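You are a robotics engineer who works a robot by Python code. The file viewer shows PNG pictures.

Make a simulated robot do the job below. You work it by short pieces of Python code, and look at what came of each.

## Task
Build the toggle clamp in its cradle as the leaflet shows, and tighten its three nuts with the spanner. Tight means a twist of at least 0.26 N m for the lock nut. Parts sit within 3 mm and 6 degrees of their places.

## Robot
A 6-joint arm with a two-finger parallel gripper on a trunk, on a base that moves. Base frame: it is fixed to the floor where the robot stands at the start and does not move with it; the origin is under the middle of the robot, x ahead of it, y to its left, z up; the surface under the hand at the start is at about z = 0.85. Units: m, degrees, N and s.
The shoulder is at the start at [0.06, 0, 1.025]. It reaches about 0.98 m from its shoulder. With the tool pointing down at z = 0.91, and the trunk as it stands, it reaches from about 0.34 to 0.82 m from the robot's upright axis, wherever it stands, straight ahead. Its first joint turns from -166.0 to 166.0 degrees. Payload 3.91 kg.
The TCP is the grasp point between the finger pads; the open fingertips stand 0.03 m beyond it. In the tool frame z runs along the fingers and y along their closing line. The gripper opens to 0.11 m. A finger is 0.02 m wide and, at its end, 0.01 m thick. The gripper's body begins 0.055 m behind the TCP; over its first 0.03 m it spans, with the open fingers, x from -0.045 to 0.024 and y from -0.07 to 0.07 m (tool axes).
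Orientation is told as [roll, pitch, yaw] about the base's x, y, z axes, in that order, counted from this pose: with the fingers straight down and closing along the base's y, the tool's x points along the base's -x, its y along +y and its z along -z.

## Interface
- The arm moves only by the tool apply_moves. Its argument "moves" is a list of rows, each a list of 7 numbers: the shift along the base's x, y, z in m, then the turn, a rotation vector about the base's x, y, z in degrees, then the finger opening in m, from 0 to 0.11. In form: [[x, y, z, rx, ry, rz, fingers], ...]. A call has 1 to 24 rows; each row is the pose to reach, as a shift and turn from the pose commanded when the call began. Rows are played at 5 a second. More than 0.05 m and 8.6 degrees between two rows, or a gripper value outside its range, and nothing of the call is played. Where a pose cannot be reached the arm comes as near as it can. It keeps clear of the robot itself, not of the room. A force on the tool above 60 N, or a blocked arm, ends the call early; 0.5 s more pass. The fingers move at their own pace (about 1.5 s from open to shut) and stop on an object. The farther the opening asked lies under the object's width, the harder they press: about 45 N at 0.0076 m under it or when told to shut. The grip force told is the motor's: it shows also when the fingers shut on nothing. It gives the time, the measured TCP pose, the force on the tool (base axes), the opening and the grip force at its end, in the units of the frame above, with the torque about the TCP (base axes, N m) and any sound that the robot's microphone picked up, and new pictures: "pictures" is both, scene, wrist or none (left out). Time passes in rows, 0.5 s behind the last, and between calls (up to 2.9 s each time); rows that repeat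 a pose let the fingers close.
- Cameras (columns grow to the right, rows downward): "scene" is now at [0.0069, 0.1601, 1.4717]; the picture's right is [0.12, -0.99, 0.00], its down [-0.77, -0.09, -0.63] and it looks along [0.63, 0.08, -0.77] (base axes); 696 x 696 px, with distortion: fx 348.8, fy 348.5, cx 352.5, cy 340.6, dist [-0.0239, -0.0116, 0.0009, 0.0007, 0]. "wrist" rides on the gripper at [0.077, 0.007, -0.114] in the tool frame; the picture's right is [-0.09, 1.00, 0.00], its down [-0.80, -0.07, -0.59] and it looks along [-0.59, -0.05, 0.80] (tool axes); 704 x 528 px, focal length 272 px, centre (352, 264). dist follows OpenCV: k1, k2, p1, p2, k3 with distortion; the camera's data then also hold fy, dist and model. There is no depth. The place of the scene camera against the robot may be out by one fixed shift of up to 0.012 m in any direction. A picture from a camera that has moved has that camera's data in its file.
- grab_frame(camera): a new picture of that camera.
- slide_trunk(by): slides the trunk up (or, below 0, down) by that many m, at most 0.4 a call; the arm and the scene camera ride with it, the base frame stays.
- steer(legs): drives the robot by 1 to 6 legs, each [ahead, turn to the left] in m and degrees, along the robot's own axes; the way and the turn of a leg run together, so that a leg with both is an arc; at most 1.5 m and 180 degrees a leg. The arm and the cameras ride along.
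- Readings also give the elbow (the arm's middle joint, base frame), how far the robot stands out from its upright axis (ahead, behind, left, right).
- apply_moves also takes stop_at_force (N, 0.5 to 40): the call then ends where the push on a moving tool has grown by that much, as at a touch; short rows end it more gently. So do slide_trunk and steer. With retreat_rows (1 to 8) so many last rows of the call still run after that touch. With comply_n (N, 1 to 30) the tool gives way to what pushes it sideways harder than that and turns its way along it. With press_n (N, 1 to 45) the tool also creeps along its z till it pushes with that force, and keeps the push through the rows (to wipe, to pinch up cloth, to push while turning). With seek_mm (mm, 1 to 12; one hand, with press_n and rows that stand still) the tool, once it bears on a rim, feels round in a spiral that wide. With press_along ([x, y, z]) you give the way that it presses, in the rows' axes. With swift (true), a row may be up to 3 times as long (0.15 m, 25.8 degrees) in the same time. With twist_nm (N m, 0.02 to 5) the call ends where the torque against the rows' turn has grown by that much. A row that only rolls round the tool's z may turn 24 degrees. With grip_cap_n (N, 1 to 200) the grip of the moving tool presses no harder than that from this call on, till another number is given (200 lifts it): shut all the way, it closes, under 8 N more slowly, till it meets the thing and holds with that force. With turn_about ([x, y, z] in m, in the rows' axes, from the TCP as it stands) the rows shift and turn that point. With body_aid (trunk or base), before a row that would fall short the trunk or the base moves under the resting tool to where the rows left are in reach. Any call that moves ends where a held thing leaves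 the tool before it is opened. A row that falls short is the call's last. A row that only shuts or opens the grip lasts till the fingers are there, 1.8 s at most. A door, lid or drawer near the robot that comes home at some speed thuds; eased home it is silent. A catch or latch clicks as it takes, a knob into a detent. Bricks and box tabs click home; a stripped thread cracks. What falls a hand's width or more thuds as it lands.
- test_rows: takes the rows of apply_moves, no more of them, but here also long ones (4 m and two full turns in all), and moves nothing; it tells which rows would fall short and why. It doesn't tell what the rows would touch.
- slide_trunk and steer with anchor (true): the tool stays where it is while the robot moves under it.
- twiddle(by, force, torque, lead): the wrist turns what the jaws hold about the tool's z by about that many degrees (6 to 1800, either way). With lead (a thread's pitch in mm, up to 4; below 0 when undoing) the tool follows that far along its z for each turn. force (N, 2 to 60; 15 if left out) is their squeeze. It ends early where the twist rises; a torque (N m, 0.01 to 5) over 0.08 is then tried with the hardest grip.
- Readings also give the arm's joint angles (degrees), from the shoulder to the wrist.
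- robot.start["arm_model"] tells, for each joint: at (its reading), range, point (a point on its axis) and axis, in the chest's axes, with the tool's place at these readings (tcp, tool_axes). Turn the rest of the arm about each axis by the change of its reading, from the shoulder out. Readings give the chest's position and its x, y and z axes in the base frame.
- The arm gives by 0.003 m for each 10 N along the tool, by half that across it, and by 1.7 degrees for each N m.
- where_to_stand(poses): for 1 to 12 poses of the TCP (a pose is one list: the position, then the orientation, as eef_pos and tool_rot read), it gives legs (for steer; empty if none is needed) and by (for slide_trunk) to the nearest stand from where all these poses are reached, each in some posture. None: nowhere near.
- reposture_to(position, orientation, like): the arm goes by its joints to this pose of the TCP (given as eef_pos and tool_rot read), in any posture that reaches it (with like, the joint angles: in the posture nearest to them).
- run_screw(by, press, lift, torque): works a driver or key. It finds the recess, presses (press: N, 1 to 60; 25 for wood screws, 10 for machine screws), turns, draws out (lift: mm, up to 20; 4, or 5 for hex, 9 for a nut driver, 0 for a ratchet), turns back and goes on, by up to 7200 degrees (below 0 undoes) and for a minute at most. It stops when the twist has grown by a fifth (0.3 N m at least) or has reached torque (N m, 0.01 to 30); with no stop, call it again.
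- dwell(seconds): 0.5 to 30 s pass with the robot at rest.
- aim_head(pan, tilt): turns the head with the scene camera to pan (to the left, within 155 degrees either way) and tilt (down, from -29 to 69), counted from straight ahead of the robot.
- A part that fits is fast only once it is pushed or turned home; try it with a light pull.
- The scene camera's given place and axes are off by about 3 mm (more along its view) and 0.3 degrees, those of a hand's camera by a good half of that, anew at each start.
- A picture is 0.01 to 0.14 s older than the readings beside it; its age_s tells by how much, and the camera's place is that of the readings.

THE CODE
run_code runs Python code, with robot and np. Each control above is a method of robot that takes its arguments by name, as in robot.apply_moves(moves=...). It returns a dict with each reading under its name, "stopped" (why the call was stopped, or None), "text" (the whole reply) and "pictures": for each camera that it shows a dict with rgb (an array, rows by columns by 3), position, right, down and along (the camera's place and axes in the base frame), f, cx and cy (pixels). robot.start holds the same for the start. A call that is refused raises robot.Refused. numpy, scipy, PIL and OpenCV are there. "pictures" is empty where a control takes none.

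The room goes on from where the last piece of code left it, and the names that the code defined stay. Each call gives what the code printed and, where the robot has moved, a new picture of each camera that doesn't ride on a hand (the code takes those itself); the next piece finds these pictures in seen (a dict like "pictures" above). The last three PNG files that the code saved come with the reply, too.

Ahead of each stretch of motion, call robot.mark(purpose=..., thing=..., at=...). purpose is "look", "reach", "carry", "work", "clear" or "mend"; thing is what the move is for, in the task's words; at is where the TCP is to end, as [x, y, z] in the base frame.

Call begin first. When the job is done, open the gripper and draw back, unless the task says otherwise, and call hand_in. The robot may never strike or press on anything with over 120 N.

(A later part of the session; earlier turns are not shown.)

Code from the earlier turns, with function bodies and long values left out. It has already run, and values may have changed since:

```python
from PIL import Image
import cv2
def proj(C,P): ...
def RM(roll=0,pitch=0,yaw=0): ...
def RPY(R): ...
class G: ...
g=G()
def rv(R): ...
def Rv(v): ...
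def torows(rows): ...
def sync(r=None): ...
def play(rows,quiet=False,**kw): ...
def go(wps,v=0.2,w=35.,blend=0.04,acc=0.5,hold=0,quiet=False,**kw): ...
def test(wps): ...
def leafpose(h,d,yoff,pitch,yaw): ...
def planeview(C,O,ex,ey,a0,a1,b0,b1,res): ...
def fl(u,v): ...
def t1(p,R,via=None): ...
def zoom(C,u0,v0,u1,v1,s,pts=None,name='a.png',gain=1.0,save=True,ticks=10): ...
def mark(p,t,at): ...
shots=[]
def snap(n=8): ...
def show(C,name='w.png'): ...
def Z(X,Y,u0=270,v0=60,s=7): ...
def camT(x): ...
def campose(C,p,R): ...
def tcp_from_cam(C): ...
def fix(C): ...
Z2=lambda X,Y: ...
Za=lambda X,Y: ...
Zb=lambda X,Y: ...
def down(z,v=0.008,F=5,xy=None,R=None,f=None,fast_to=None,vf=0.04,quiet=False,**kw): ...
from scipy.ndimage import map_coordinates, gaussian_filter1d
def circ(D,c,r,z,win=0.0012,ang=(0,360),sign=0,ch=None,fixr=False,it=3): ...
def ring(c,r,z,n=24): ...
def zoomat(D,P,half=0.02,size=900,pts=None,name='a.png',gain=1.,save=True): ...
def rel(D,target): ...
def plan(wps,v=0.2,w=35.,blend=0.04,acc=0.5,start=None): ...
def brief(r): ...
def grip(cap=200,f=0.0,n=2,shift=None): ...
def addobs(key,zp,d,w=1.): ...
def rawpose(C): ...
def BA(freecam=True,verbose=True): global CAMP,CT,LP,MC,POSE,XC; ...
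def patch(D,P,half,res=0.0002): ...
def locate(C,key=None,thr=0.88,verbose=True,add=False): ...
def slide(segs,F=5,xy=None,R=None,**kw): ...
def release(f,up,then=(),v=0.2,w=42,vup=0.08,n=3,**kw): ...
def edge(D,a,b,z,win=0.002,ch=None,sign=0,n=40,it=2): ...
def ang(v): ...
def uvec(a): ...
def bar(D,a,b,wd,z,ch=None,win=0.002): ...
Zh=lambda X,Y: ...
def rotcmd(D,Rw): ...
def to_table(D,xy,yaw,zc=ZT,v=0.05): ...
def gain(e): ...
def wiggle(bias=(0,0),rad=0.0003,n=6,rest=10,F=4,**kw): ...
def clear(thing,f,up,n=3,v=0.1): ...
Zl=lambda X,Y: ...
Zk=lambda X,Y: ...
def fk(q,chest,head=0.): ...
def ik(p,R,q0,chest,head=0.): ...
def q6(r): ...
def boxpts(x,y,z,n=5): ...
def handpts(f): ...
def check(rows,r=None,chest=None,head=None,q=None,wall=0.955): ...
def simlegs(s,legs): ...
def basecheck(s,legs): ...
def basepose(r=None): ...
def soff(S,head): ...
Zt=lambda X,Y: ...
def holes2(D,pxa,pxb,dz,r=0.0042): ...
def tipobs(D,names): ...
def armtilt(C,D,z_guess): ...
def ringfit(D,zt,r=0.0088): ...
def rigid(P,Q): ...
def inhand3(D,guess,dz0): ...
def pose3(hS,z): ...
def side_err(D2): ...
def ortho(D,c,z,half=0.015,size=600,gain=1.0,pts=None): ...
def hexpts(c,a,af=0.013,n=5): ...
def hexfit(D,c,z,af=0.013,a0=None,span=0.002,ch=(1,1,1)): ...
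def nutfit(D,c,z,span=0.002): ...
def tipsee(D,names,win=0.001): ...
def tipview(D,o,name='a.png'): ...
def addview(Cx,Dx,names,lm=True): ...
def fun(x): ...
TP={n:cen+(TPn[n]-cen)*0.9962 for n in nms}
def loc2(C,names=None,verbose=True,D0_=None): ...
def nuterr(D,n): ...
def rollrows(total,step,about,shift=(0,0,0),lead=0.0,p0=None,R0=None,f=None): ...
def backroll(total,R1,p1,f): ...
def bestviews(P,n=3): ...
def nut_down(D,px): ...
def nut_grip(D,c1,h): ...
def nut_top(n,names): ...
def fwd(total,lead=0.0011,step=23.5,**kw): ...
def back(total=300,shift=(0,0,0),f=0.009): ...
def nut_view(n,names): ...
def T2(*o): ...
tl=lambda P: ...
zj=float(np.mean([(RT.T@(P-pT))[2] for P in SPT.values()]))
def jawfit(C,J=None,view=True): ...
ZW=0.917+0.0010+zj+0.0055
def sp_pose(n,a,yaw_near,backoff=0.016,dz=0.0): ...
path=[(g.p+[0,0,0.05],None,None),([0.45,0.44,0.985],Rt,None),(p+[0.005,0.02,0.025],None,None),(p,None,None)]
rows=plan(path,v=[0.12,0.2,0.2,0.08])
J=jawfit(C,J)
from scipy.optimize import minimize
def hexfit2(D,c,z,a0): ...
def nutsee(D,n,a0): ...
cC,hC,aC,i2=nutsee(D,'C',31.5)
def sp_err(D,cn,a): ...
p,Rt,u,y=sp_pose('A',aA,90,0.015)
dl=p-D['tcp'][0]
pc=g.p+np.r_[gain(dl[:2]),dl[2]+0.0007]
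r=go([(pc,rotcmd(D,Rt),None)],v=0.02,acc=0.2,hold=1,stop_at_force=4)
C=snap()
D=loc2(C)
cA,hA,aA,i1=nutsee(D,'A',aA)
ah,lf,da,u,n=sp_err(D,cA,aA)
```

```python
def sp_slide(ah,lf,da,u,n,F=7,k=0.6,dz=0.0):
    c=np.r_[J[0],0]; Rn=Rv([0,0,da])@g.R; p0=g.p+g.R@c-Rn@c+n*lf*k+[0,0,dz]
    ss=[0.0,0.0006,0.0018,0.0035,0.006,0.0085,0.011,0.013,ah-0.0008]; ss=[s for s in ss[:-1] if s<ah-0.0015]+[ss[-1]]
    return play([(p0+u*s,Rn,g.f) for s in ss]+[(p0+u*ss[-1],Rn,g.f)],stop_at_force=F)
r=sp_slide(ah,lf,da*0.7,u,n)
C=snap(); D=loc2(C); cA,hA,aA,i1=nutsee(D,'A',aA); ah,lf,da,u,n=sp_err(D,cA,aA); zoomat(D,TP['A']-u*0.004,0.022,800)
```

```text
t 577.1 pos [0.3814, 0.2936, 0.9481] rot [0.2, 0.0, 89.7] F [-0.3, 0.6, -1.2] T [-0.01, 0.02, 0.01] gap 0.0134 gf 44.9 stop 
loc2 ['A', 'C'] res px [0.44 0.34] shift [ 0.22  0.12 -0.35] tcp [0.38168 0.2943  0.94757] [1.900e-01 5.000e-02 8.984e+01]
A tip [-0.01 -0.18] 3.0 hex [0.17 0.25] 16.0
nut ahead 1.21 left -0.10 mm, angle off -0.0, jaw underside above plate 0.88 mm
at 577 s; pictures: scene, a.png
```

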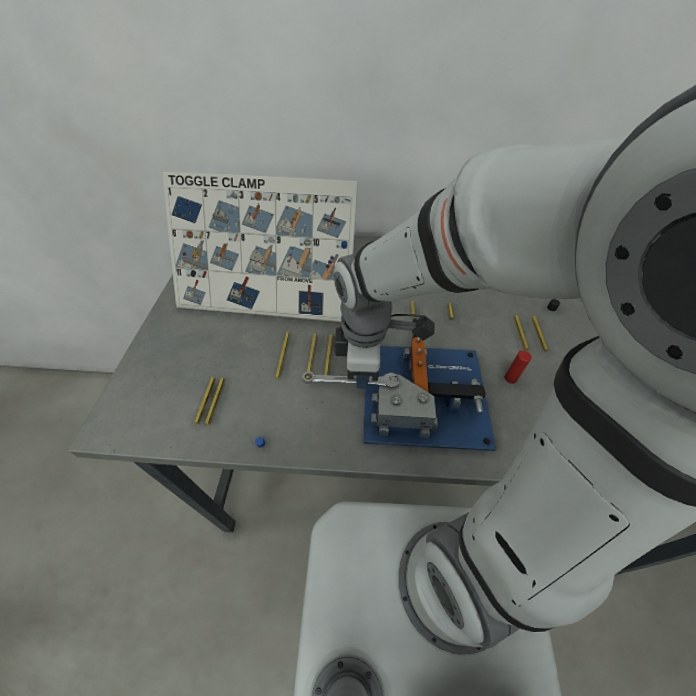

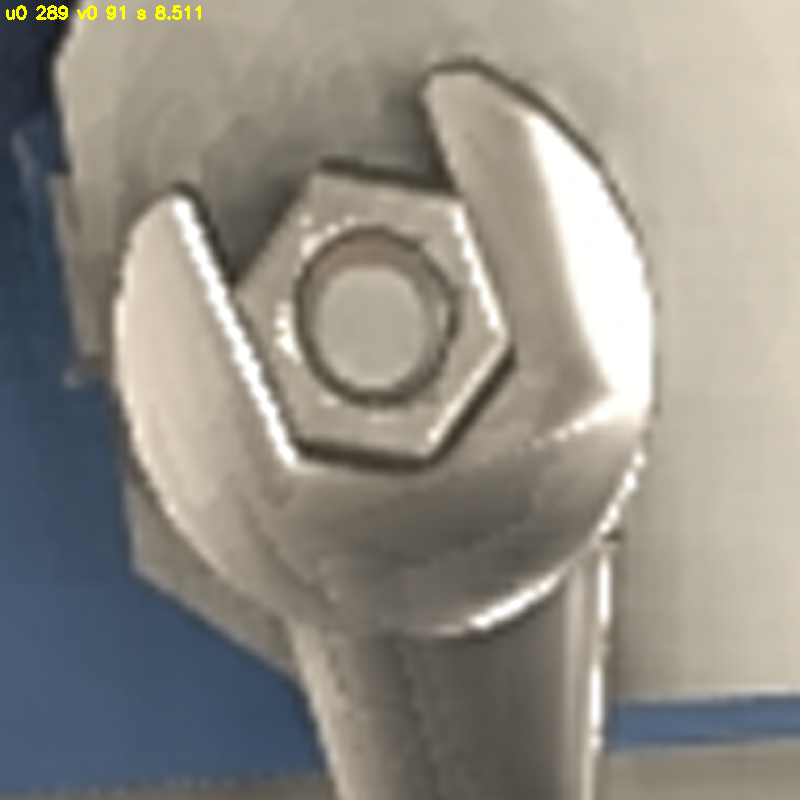

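```python
def nut_torque(r,piv):
    R=RM(*r['tool_rot']); arm=-(R@np.r_[piv,0]); F=np.array(r.get('mean force',r['force'])); return r['torque'][2]+np.cross(arm,F)[2]
def sp_turn(total,piv,step=1.5,hold=3,**kw):
    n=int(np.ceil(abs(total)/step-1e-9)); an=list(np.linspace(0,total,n+1)[1:])+[total]*hold
    ab=g.R@np.r_[piv,0]; y0=g.last['tool_rot'][2]
    r=robot.apply_moves(moves=[[0,0,0,0,0,-float(a),g.f] for a in an],turn_about=[float(x) for x in ab],**kw); g.last=r
    if r['stopped']: sync(r); print(r['stopped'])
    else: Rz_=Rv([0,0,-total]); g.p=g.p+ab-Rz_@ab; g.R=Rz_@g.R
    print('turned %.1f yaw %.1f twist %.3f'%((y0-r['tool_rot'][2]+180)%360-180,r['tool_rot'][2],nut_torque(r,piv)),'F',r.get('mean force',r['force']),'T',r['torque'],'gap',r['finger_gap'],r.get('sound',''),[k for k in r if 'sound' in k or 'heard' in k])
    return r
piv=J[0]+uvec(J[1])[:2]*0.0010
mark('work','nut',g.p+[0.02,-0.003,0])
r=sp_turn(9,piv,twist_nm=0.42)
C=snap(); D=loc2(C); cA,hA,aA2,i1=nutsee(D,'A',aA-6); sp_err(D,cA,aA2); J2=jawfit(C,J)
```

```text
turned 8.7 yaw 81.0 twist 0.100 F [-0.87, 2.07, -2.2] T [0.15, 0.0, 0.04] gap 0.0134  []
loc2 ['A', 'C', 'P1', 'P2', 'P3'] res px [0.81 0.19 0.24 0.1  0.03] shift [-1.71 -0.13  0.07] tcp [0.38973 0.29375 0.94815] [ 2.800e-01 -4.000e-02  8.136e+01]
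A tip [ 0.16 -0.3 ] 3.01 hex [ 0.51 -0.15] 9.1
nut ahead 1.13 left 0.18 mm, angle off 1.6, jaw underside above plate 1.37 mm
jaw [53.63 -2.65] angle -18.8 -16.1 gap 12.34 throat [6.29 6.63]
at 579 s; pictures: scene, a.png
```

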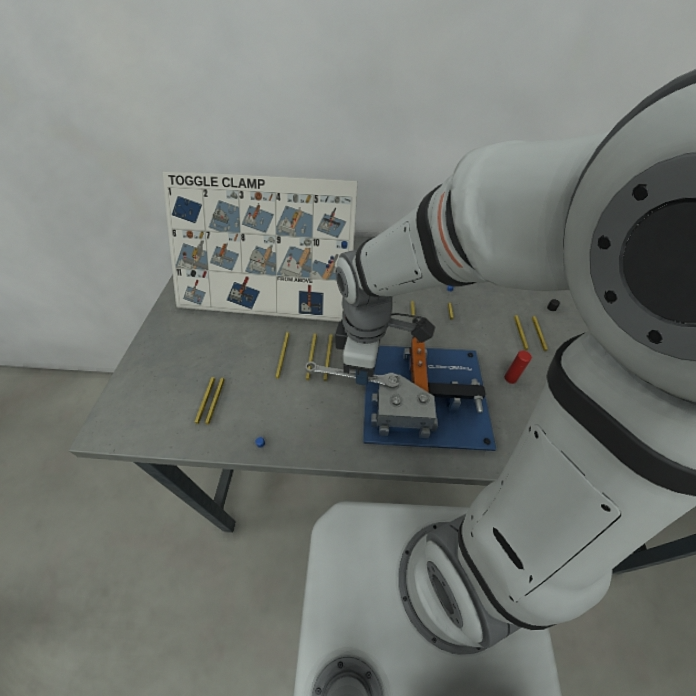

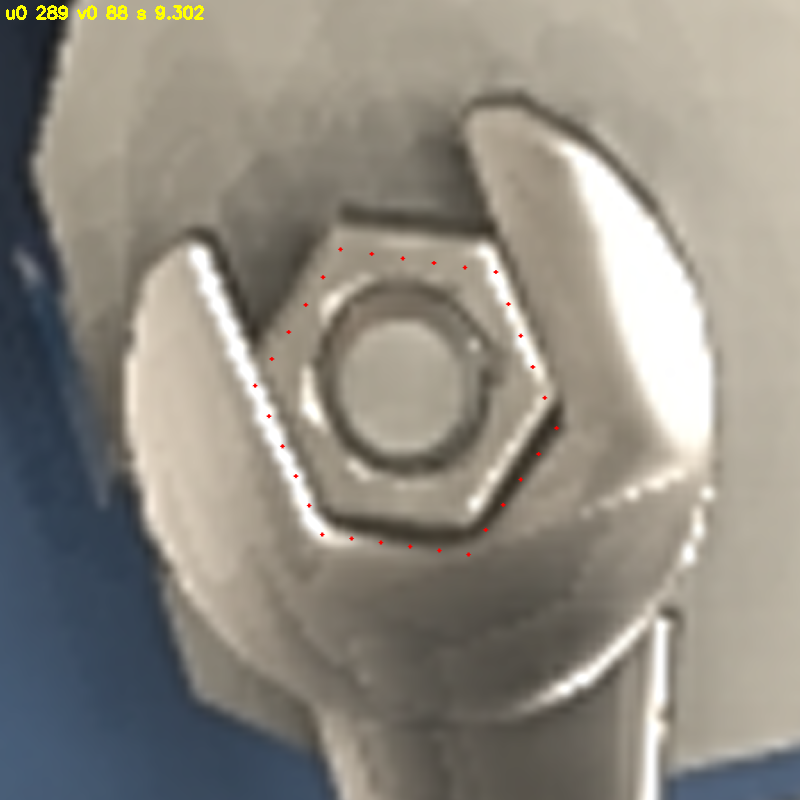

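```python
r=sp_turn(15,piv,step=2,twist_nm=0.30)
C=snap(); D=loc2(C); cA,hA,aA2,i1=nutsee(D,'A',RPY(D['tcp'][1])[2]-72); sp_err(D,cA,aA2); zoomat(D,TP['A'],0.02,700)
```

```text
turned 14.9 yaw 66.1 twist 0.141 F [-2.46, 2.82, 0.02] T [-0.07, -0.01, -0.04] gap 0.0134  []
loc2 ['A', 'C', 'P1', 'P2', 'P3'] res px [0.81 0.15 0.22 0.02 0.1 ] shift [-0.91 -0.12 -0.03] tcp [0.40389 0.29044 0.94781] [ 0.36  0.17 66.2 ]
A tip [ 0.15 -0.32] 3.02 hex [ 0.51 -0.23] -6.4
nut ahead 1.15 left 0.13 mm, angle off 1.2, jaw underside above plate 1.23 mm
at 581 s; pictures: scene, a.png
```

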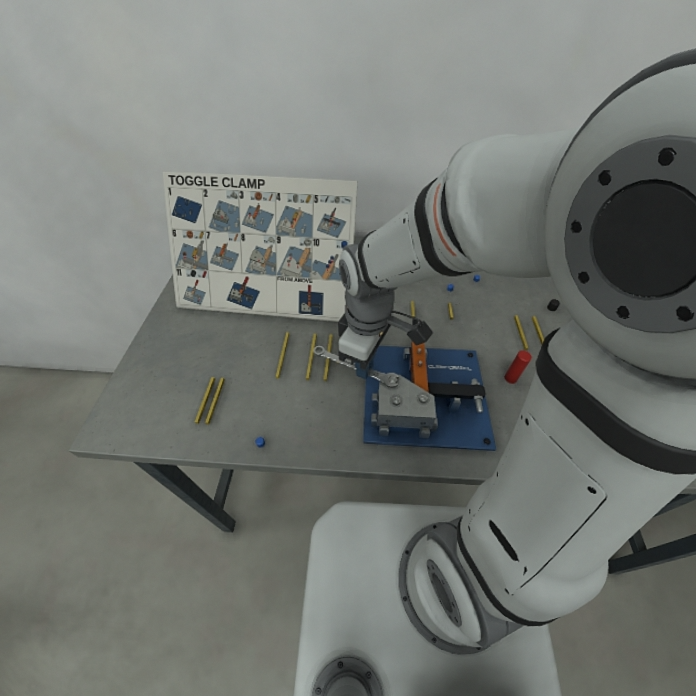

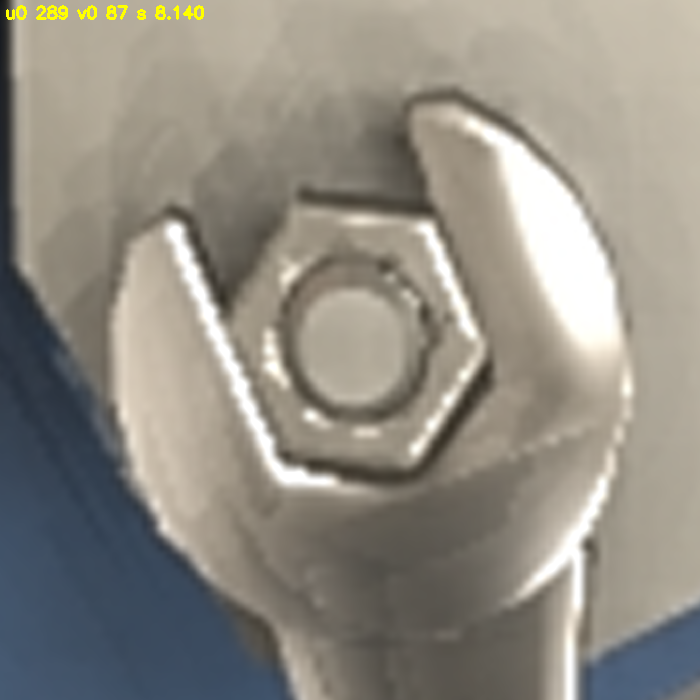

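```python
r=sp_turn(24,piv,step=2,twist_nm=0.28)
C=snap(); D=loc2(C); cA,hA,aA2,i1=nutsee(D,'A',RPY(D['tcp'][1])[2]-72); sp_err(D,cA,aA2); zoomat(D,TP['A'],0.02,700)
```

```text
turned 24.0 yaw 42.1 twist 0.220 F [-2.42, 1.72, -0.36] T [-0.05, 0.05, 0.06] gap 0.0134  []
loc2 ['A', 'C', 'P1', 'P2', 'P3'] res px [0.71 0.2  0.13 0.09 0.08] shift [-0.2  -0.06 -0.74] tcp [0.42282 0.27812 0.9478 ] [ 0.37  0.18 42.32]
A tip [ 0.12 -0.29] 3.01 hex [ 0.43 -0.34] -28.7
nut ahead 1.16 left 0.23 mm, angle off 2.8, jaw underside above plate 1.23 mm
at 585 s; pictures: scene, a.png
```

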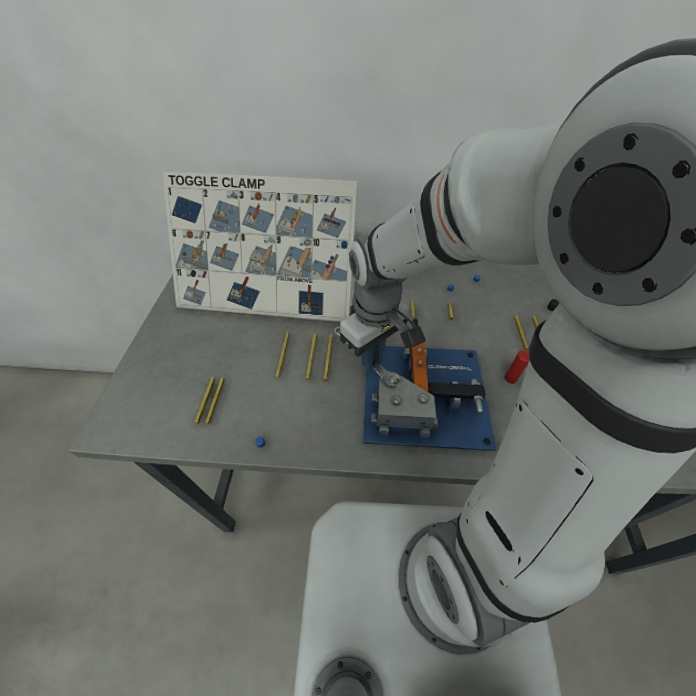

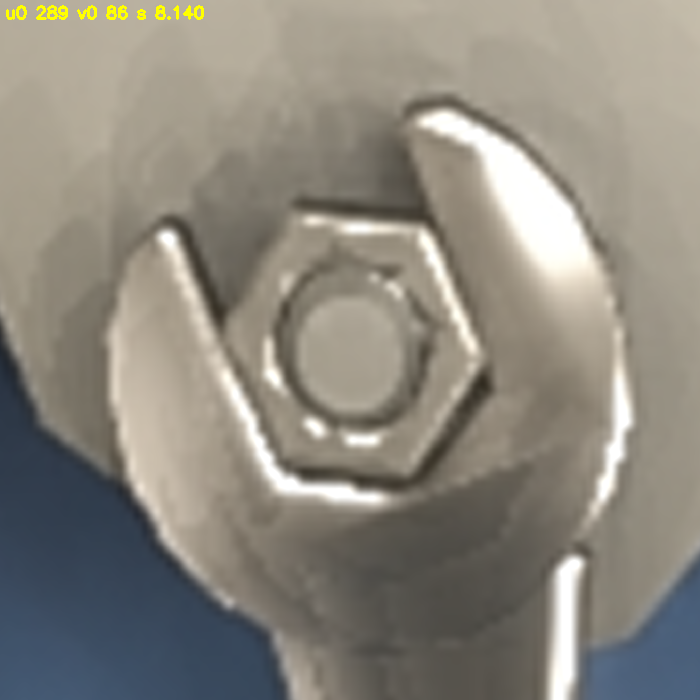

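```python
r=sp_turn(22,piv,step=2,twist_nm=0.22)
C=snap(); D=loc2(C); cA,hA,aA2,i1=nutsee(D,'A',RPY(D['tcp'][1])[2]-71); sp_err(D,cA,aA2); zoomat(D,TP['A'],0.02,700)
```

```text
turned 22.1 yaw 20.0 twist 0.234 F [-5.0, 2.35, -1.67] T [0.03, 0.07, 0.01] gap 0.0134  []
loc2 ['A', 'P1', 'P2'] res px [0.08 0.2  0.18] shift [-1.17  0.58 -0.08] tcp [0.43446 0.26085 0.94866] [ 0.38  0.16 20.1 ]
A tip [0.03 0.01] 3.02 hex [ 0.25 -0.1 ] -50.7
nut ahead 1.11 left 0.27 mm, angle off 3.1, jaw underside above plate 2.07 mm
at 589 s; pictures: scene, a.png
```

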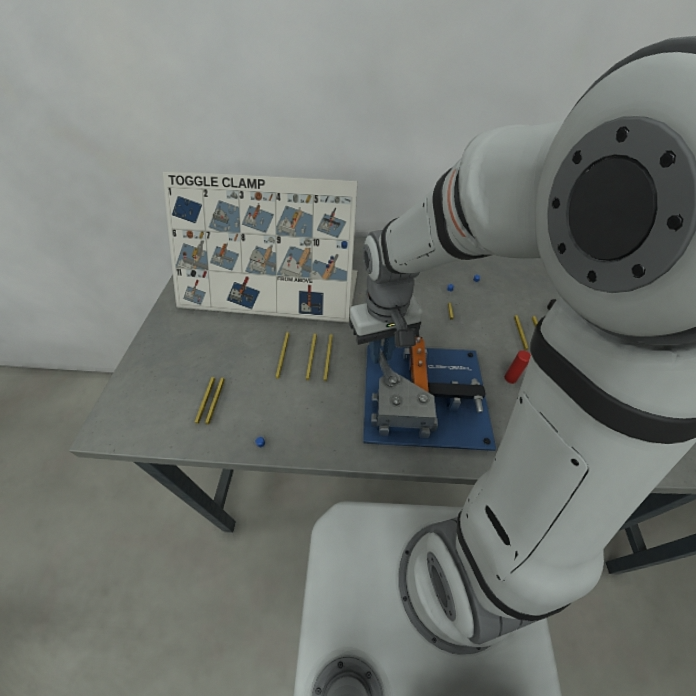

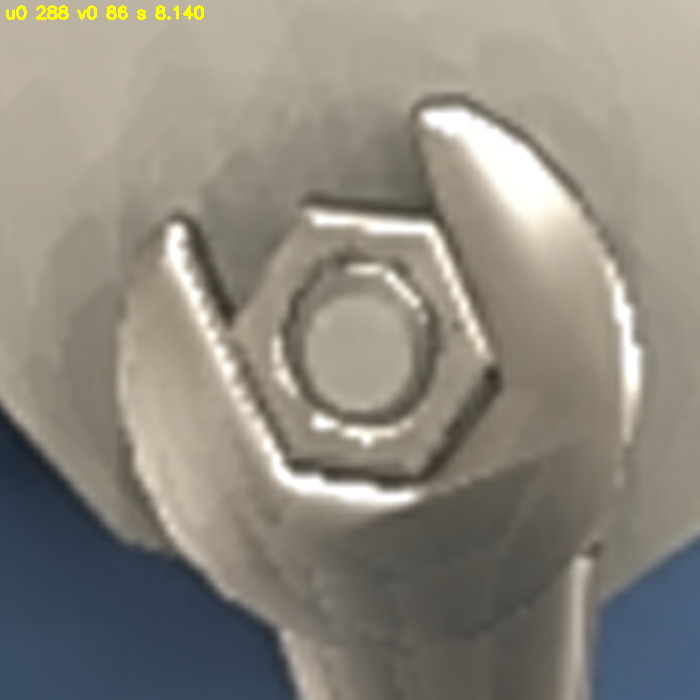

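```python
x=robot.grab_frame(camera='wrist'); print({k:v for k,v in x.items() if k!='pictures'})
x=robot.grab_frame(camera='wrist'); print({k:v for k,v in x.items() if k!='pictures'})
```

```text
{'stopped': None, 'text': 'taken', 'taken': ''}
{'stopped': None, 'text': 'taken', 'taken': ''}
at 589 s; pictures: none, as the robot has not moved
```

```python
def twist_avg(piv,n=3):
    v=[nut_torque(g.last,piv)]
    for i in range(n):
        r=robot.dwell(seconds=0.5); g.last=r; v.append(nut_torque(r,piv))
    print('twist',np.round(v,3),'mean %.3f'%np.mean(v)); return np.mean(v)
r=sp_turn(34,piv,step=2,twist_nm=0.22)
if not r['stopped']: twist_avg(piv,2)
C=snap(); D=loc2(C); cA,hA,aA2,i1=nutsee(D,'A',RPY(D['tcp'][1])[2]-71); sp_err(D,cA,aA2); zoomat(D,TP['A'],0.02,700)
```

```text
stopped in row 14: the torque grew by the amount asked; the commanded pose is now the measured one
turned 24.5 yaw -4.5 twist -0.045 F [0.1, -0.1, 0.2] T [0.03, 0.03, -0.04] gap 0.0134  []
loc2 ['A', 'B', 'P1', 'P2'] res px [0.76 0.59 0.18 0.05] shift [-0.11 -0.12 -0.24] tcp [0.43955 0.23775 0.94796] [ 0.41  0.23 -4.4 ]
A tip [ 0.25 -0.21] 3.0 hex [ 0.54 -0.34] -75.2
nut ahead 1.67 left 0.14 mm, angle off 3.0, jaw underside above plate 1.43 mm
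at 593 s; pictures: scene, a.png
```

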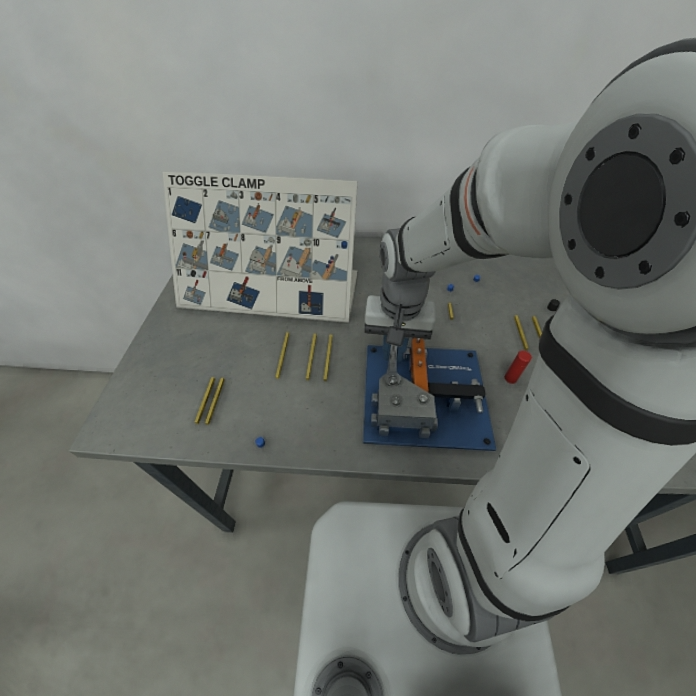

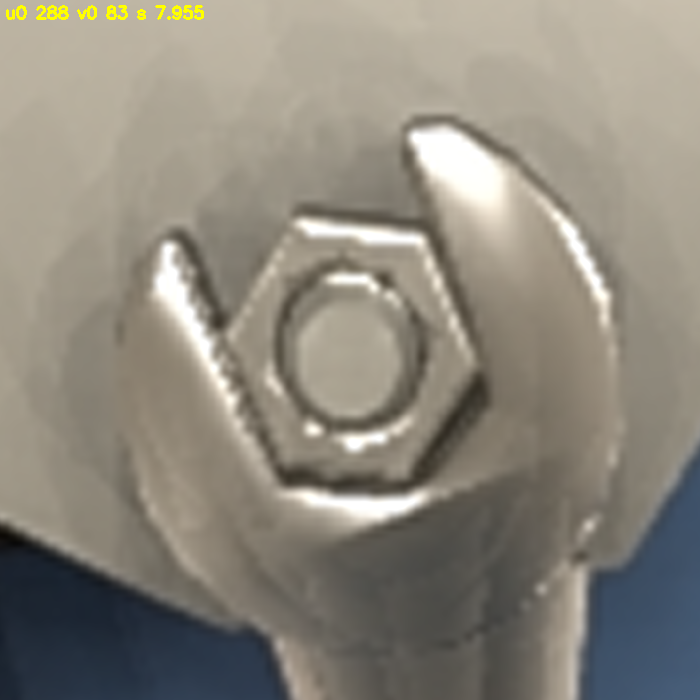

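```python
piv=J[0]+uvec(J[1])[:2]*0.0013
r=sp_turn(5,piv,step=1.25,twist_nm=0.7)
if not r['stopped']: twist_avg(piv,2)
C=snap(); D=loc2(C); cA,hA,aA2,i1=nutsee(D,'A',RPY(D['tcp'][1])[2]-71); sp_err(D,cA,aA2); zoomat(D,TP['A'],0.02,700)
```

```text
turned 4.5 yaw -9.0 twist 0.420 F [-0.77, 2.65, -2.24] T [0.02, 0.01, 0.28] gap 0.0135  []
twist [0.42  0.417 0.334] mean 0.390
loc2 ['A', 'B', 'C', 'P1', 'P2'] res px [0.64 0.86 0.28 0.23 0.1 ] shift [-0.46 -0.05 -1.12] tcp [0.43879 0.23374 0.94839] [ 0.47  0.02 -8.78]
A tip [ 0.06 -0.28] 3.02 hex [ 0.31 -0.42] -79.7
nut ahead 1.51 left 0.48 mm, angle off 2.9, jaw underside above plate 1.67 mm
at 596 s; pictures: scene, a.png
```

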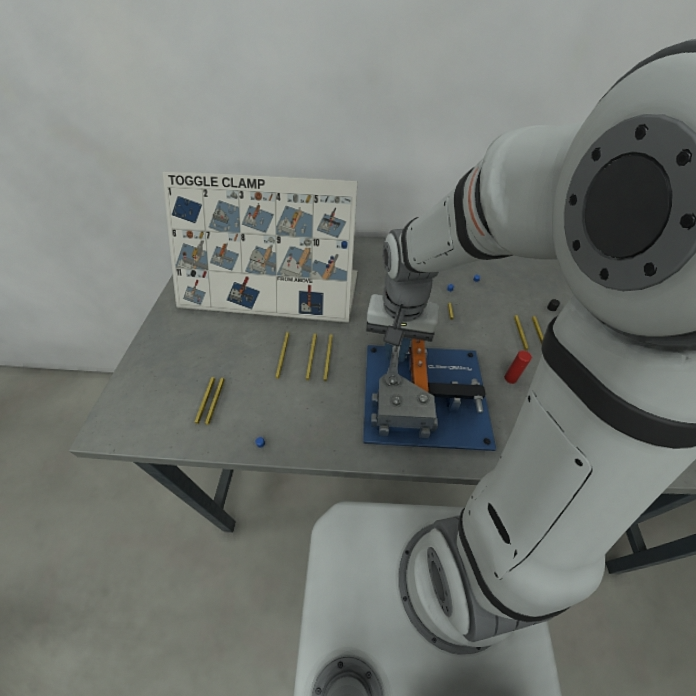

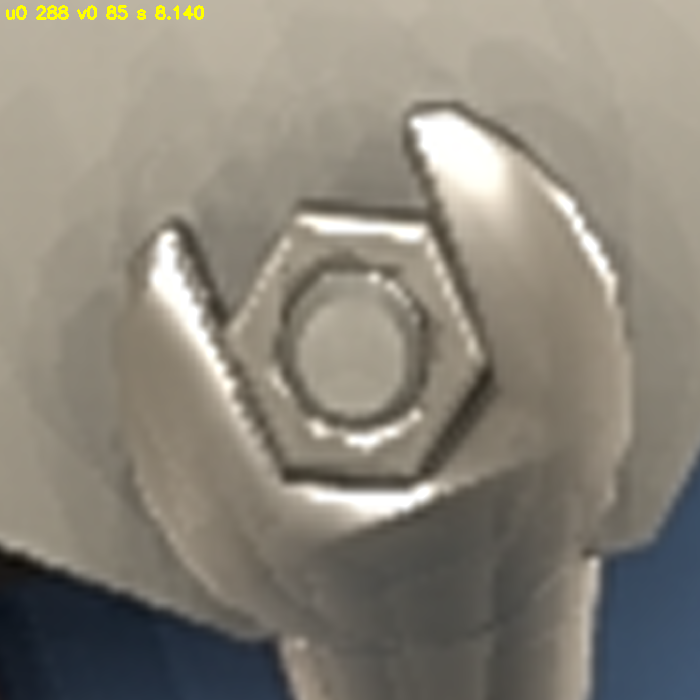

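```python
def sp_off(piv,unwind=3.0,up=0.016):
    ab=g.R@np.r_[piv,0]; rows=[]
    for a,z in[(unwind*0.6,0),(unwind,0),(unwind,0.002),(unwind,0.006),(unwind,0.012),(unwind,up)]:
        Rz_=Rv([0,0,a]); rows.append((g.p+ab-Rz_@ab+[0,0,z],Rz_@g.R,g.f))
    return play(rows,stop_at_force=12)
mark('clear','nut',g.p+[0,0,0.018])
r=sp_off(piv,3.0,0.018)
C=snap(); D=loc2(C); J2=jawfit(C,J); show(C)
```

```text
t 598.0 pos [0.4386, 0.2342, 0.9673] rot [0.5, -0.1, -6.8] F [-0.8, 0.1, -0.3] T [-0.01, 0.03, 0.0] gap 0.0134 gf 45.0 stop 
loc2 ['A', 'B', 'C', 'P1', 'P2'] res px [0.52 0.76 0.3  0.16 0.06] shift [ 0.07  0.54 -0.71] tcp [0.43865 0.23497 0.96677] [ 0.53 -0.05 -6.51]
jaw [54.11 -2.42] angle -11.2 -19.0 gap 14.32 throat [5.93 6.3 ]
at 598 s; pictures: scene, a.png, w.png
```

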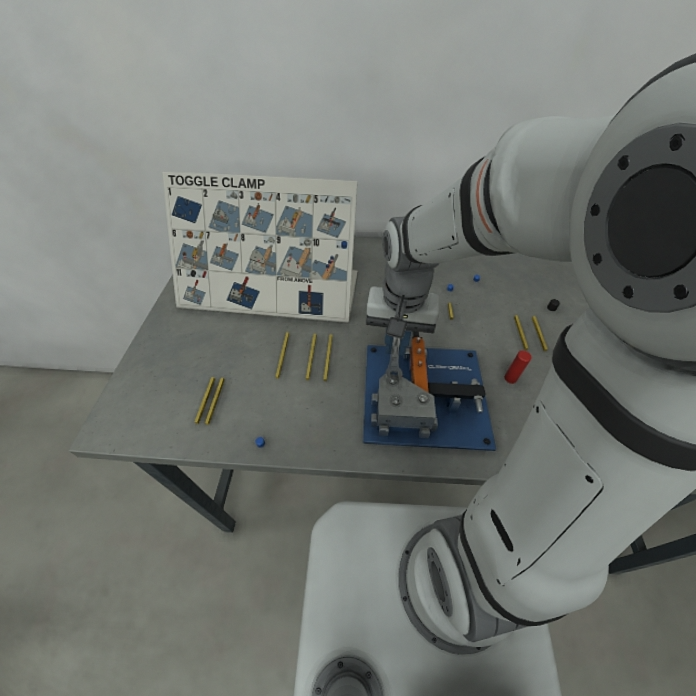

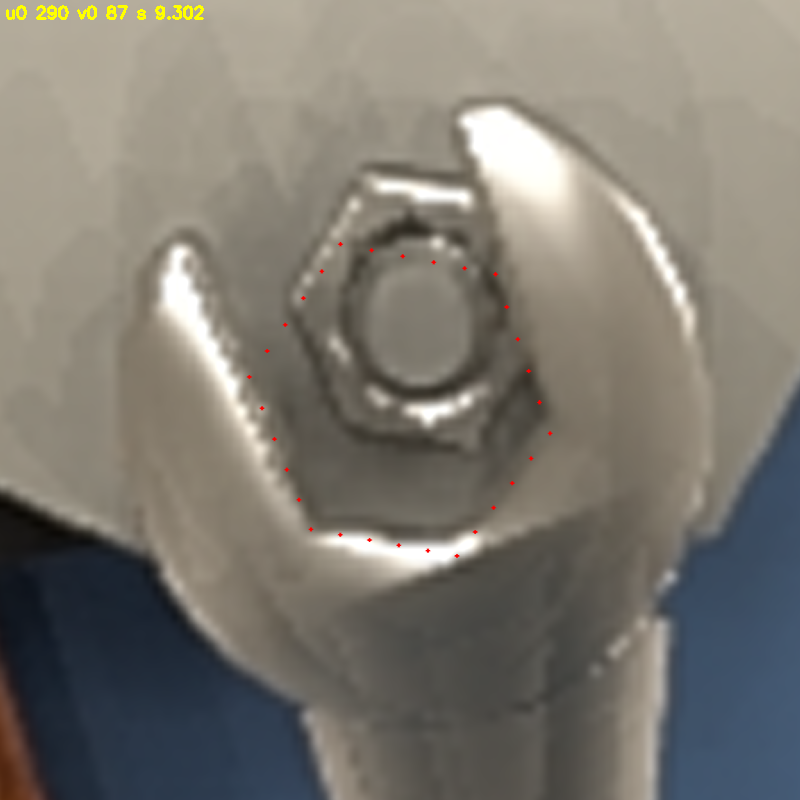

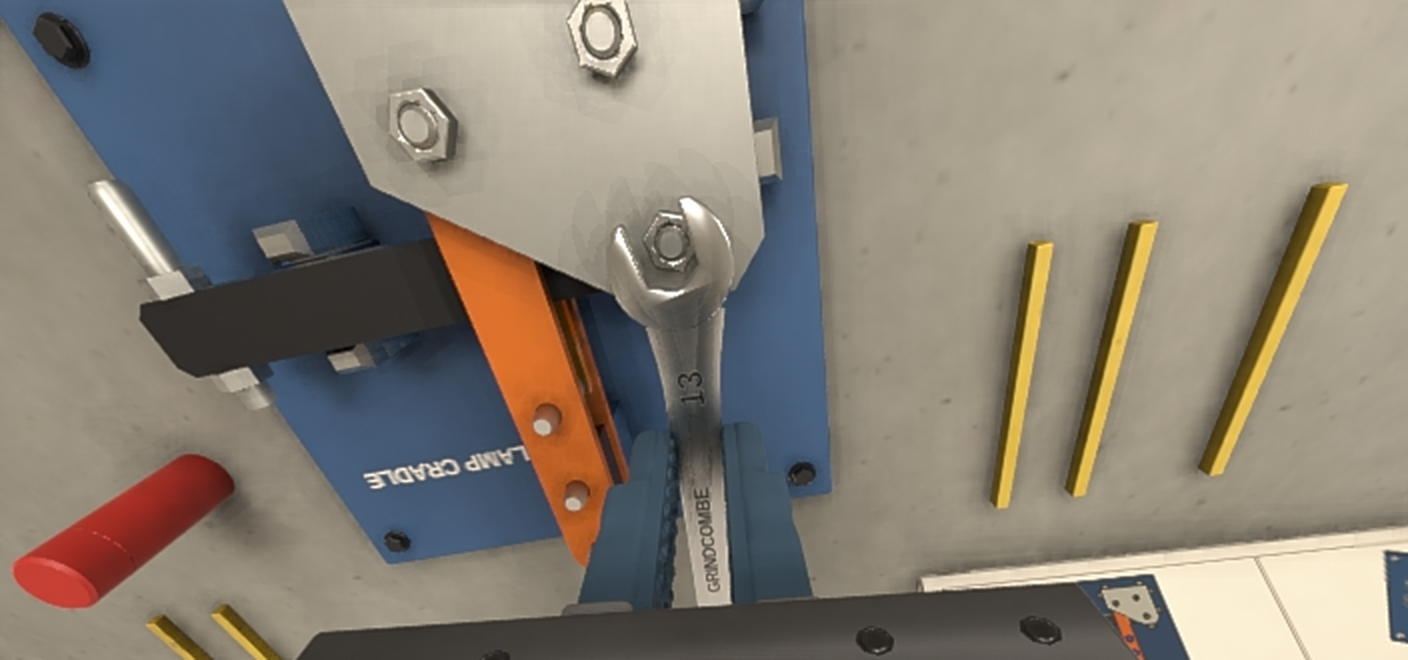

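```python
Cref=[c for c in shots if 'read' in c and abs(c['read'][0][2]-0.9594)<1e-4 and abs(c['read'][0][1]-0.3073)<1e-4][0]
def jawcmp(C):
    ims=[]
    for Cx in(Cref,C):
        Dt=campose(Cx,np.zeros(3),np.diag([1.,1,1])); ims.append(ortho(Dt,[0.042,-0.001],zj,0.03,800,pts=hexpts(J[0],J[1]+90,af=0.01327,n=3)))
    return np.hstack(ims)
Image.fromarray(jawcmp(C)).save('a.png')
cB,hBx,aB,i1=nutsee(D,'B',57.5); cC,hC,aC,i2=nutsee(D,'C',33); Image.fromarray(np.hstack([i1,i2])).save('b.png')
```

```text
B tip [-0.26  0.03] 2.99 hex [-0.13  0.11] 55.7
C tip [0.05 0.11] 3.01 hex [0.15 0.28] 32.0
at 598 s; pictures: a.png, b.png
```

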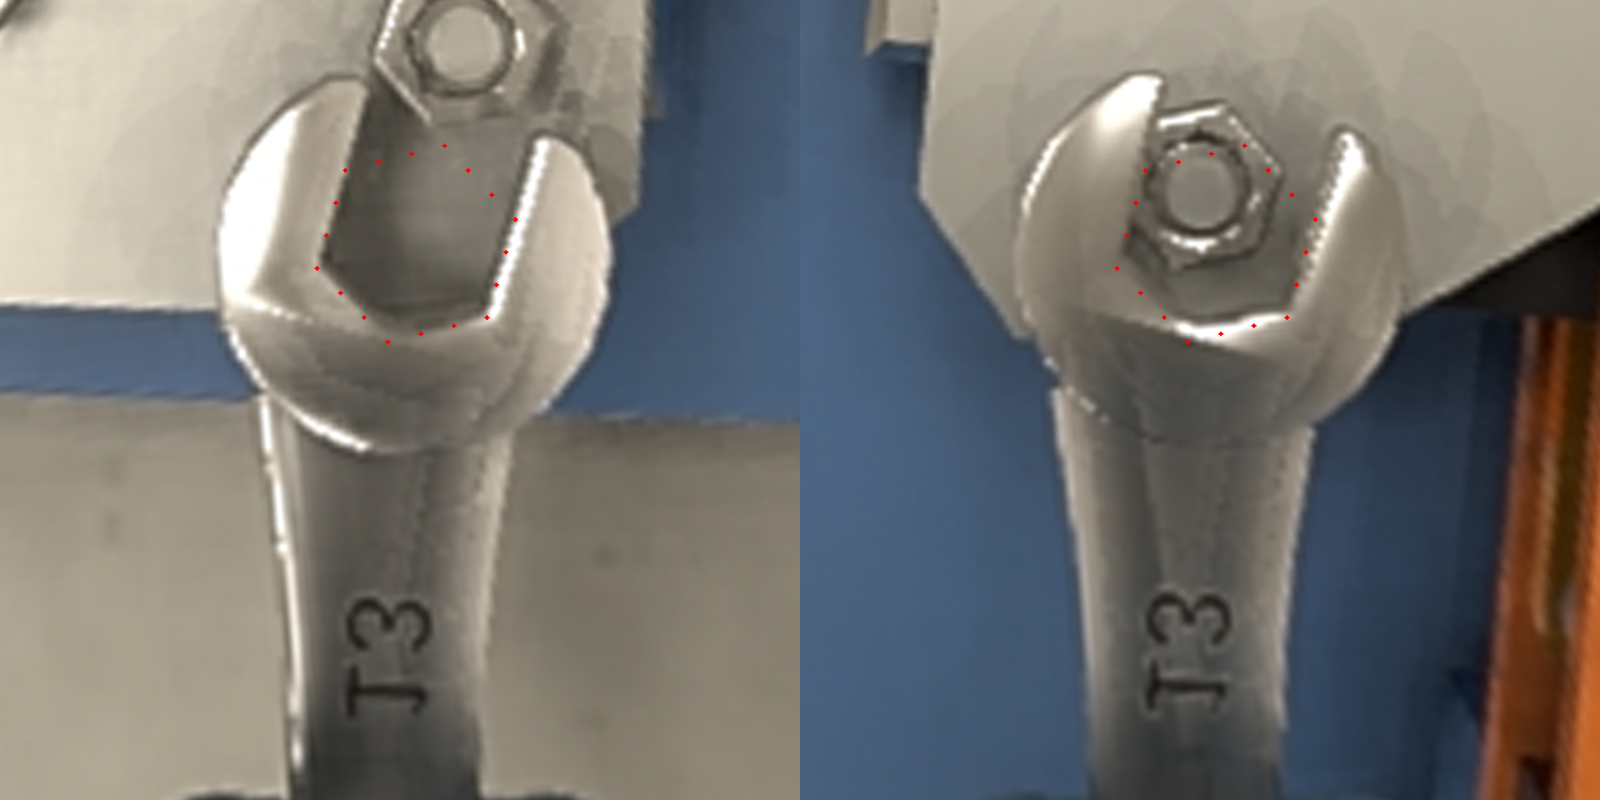

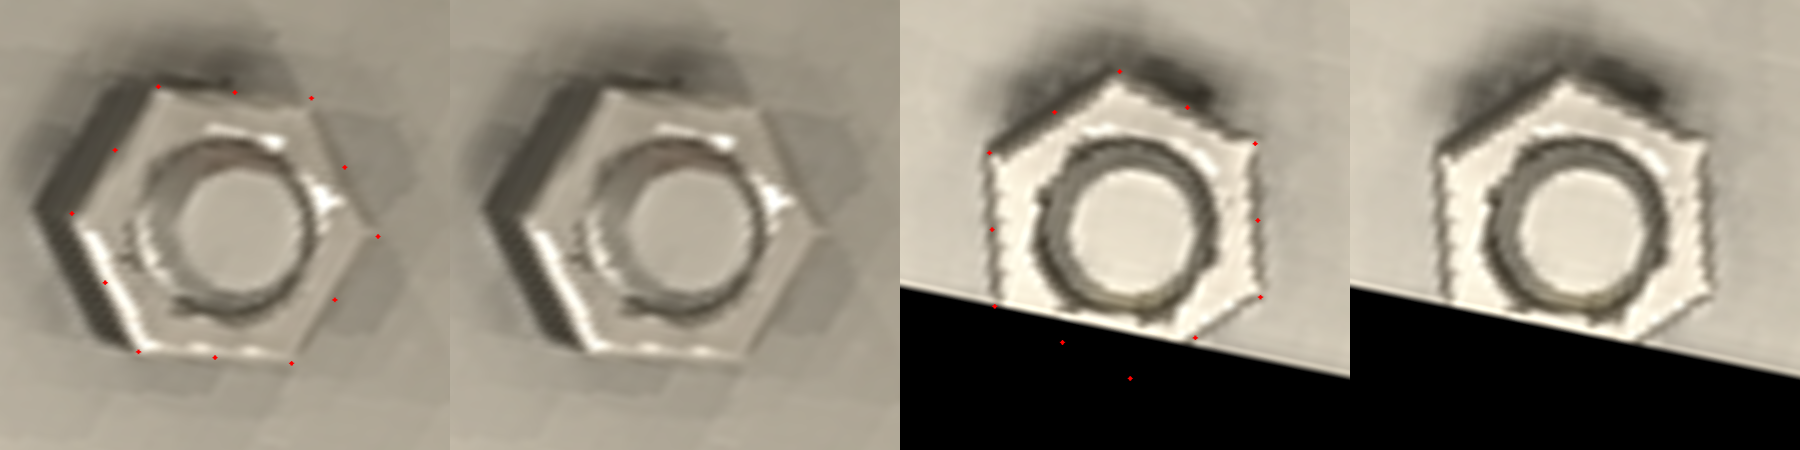

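```python
zj=0.0254; J=(np.array([0.05395,-0.0023]),-16.2,J[2]); ZW=0.917+0.0010+zj+0.0055
mark('carry','spanner',[0.398,0.139,0.955])
r=robot.steer(legs=[[-0.06,0]]); g.last=r; sync(r); print(r['robot x, y, heading'],r['chest position'],r['eef_pos'],r['stopped'])
p,Rt,u,y=sp_pose('B',aB,-50,dz=0.006); print(p,y)
r=go([([p[0],p[1]+0.01,0.967],Rt,None),(p,None,None)],v=[0.15,0.04],hold=1); print(r['joint angles'])
C=snap(); D=loc2(C); cB,hBx,aB,i1=nutsee(D,'B',aB); ah,lf,da,u,n=sp_err(D,cB,aB); show(C); Image.fromarray(np.hstack([i1,cv2.resize(jawcmp(C),(900,450))])).save('a.png')
```

```text
[-0.0281, 0.1513, -0.6] [-0.0292, 0.1503, 0.9917] [0.3792, 0.2367, 0.9674] None
[0.39825119 0.13889244 0.9549    ] -50.485031302966775
t 601.7 pos [0.3979, 0.1374, 0.9551] rot [-0.1, 0.0, -50.4] F [-1.0, -0.1, -0.2] T [0.01, 0.0, 0.02] gap 0.0134 gf 45.5 stop 
[1.3, 4.9, 0.0, 128.4, -0.1, 46.6, 48.6]
loc2 ['A', 'B', 'P1', 'P2', 'P3'] res px [1.46 0.35 0.16 0.05 0.16] shift [ 1.   -0.62 -0.48] tcp [0.39932 0.13704 0.95477] [-8.000e-02  2.000e-02 -5.029e+01]
B tip [-0.11  0.07] 2.99 hex [-0.29  0.21] 57.0
nut ahead 17.99 left -1.19 mm, angle off 1.1, jaw underside above plate 6.89 mm
at 602 s; pictures: scene, w.png, a.png
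```

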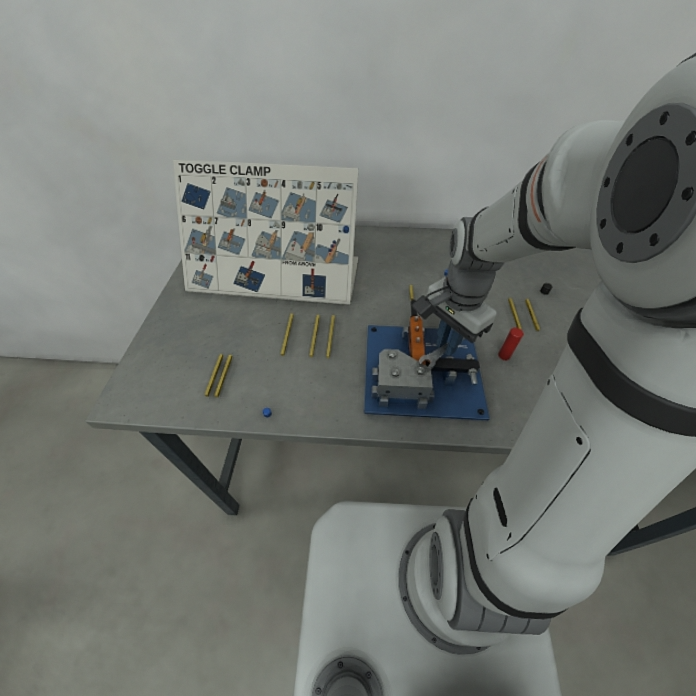

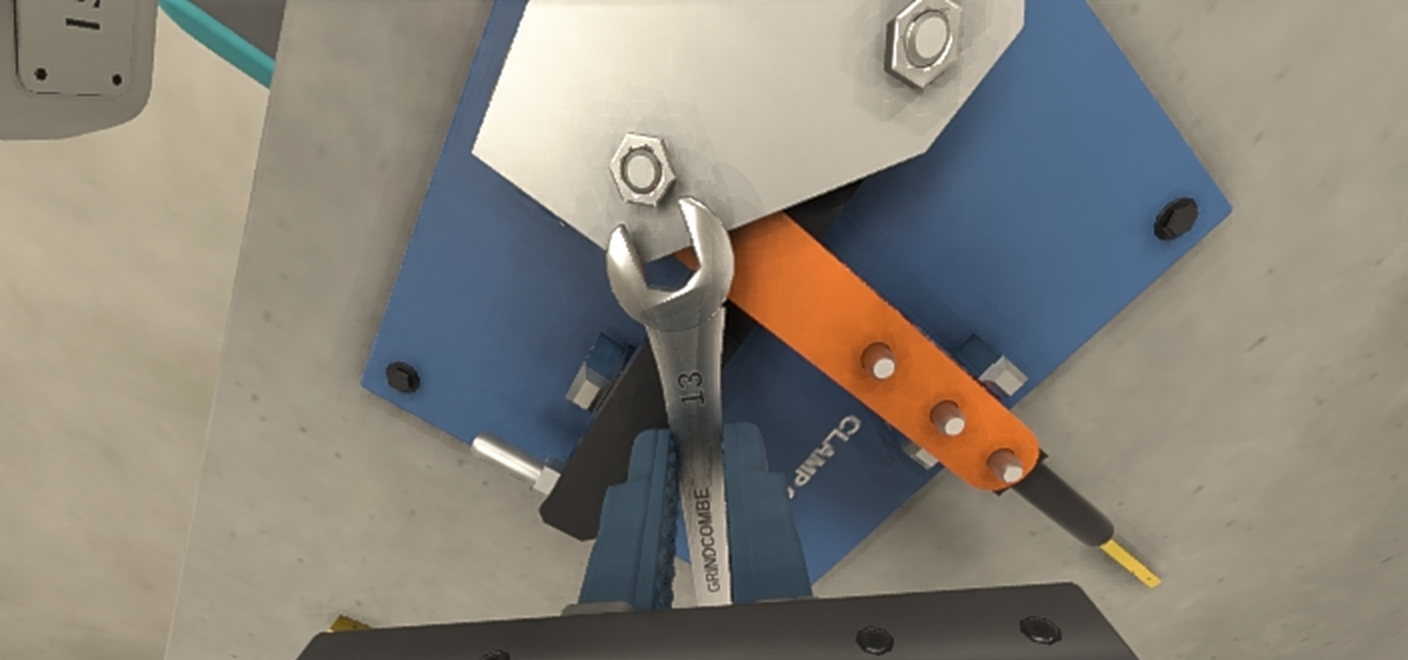

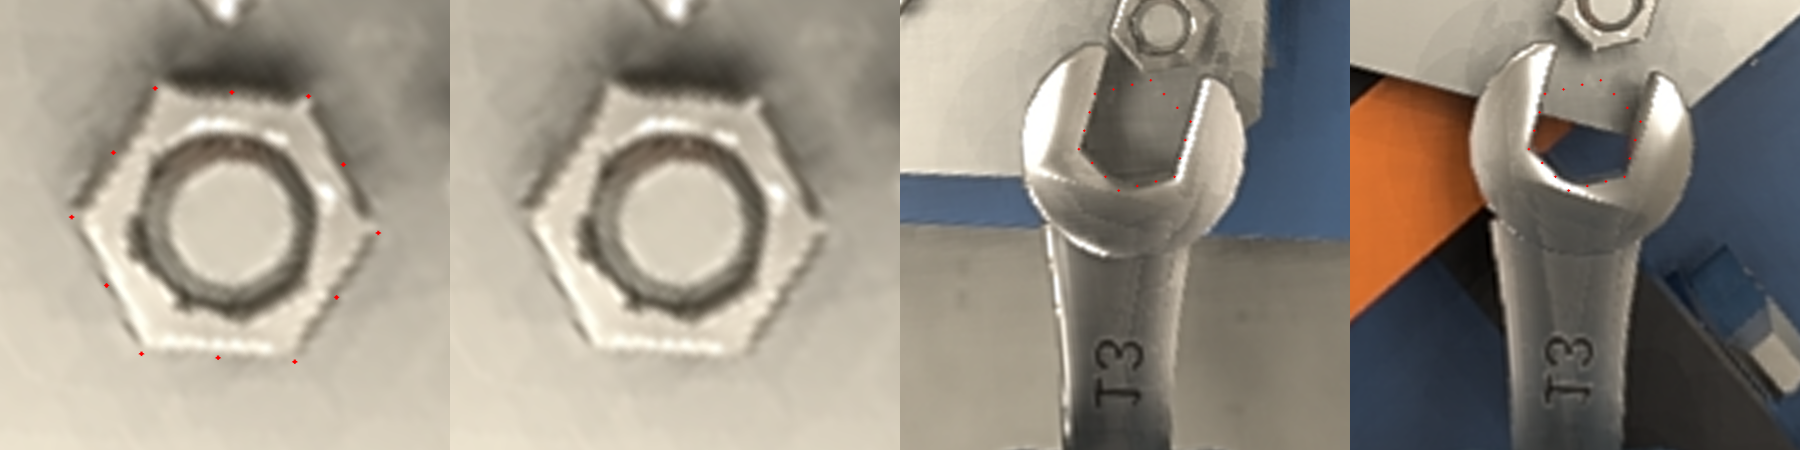

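```python
def sp_down(D,nm,cn,a,ah,lf,da,u,n,target=0.0150):
    c=np.r_[J[0],0]; Rn=Rv([0,0,da*0.8])@g.R
    p=g.p+g.R@c-Rn@c+np.r_[gain(n[:2]*lf+u[:2]*(ah-target)),ZW+0.0004-D['tcp'][0][2]]
    r=go([(p,Rn,None)],v=0.02,acc=0.2,hold=1,stop_at_force=4)
    C=snap(); D=loc2(C,verbose=False); cn,_,a,i1=nutsee(D,nm,a); return (r,D,cn,a,*sp_err(D,cn,a))
mark('work','spanner',TP['B']-g.R@np.r_[J[0],0]+[0,0,0.024])
r,D,cB,aB,ah,lf,da,u,n=sp_down(D,'B',cB,aB,ah,lf,da,u,n)
if not r['stopped'] and abs(lf)<0.002 and abs(da)<3:
    r=sp_slide(ah,lf,da*0.7,u,n)
    C=snap(); D=loc2(C,verbose=False); cB,_,aB,i1=nutsee(D,'B',aB); ah,lf,da,u,n=sp_err(D,cB,aB)
zoomat(D,TP['B']-u*0.004,0.022,800)
```

```text
t 602.7 pos [0.3982, 0.1416, 0.9482] rot [-0.2, 0.0, -49.7] F [-0.2, 0.3, -0.9] T [0.02, 0.01, 0.03] gap 0.0134 gf 44.9 stop 
B tip [-0.11  0.05] 3.0 hex [-0.3   0.24] 57.0
nut ahead 15.11 left 0.62 mm, angle off 0.3, jaw underside above plate 1.15 mm
t 604.6 pos [0.3965, 0.1417, 0.9486] rot [-0.1, -0.1, -49.4] F [0.3, 0.3, -0.9] T [0.05, -0.07, -0.04] gap 0.0134 gf 45.3 stop stopped in row 6: the force on the tool changed by as much as was aske
B tip [-0.14  0.12] 3.01 hex [-0.37  0.29] 58.4
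nut ahead 13.94 left -0.20 mm, angle off 1.4, jaw underside above plate 0.57 mm
at 606 s; pictures: scene, a.png
```

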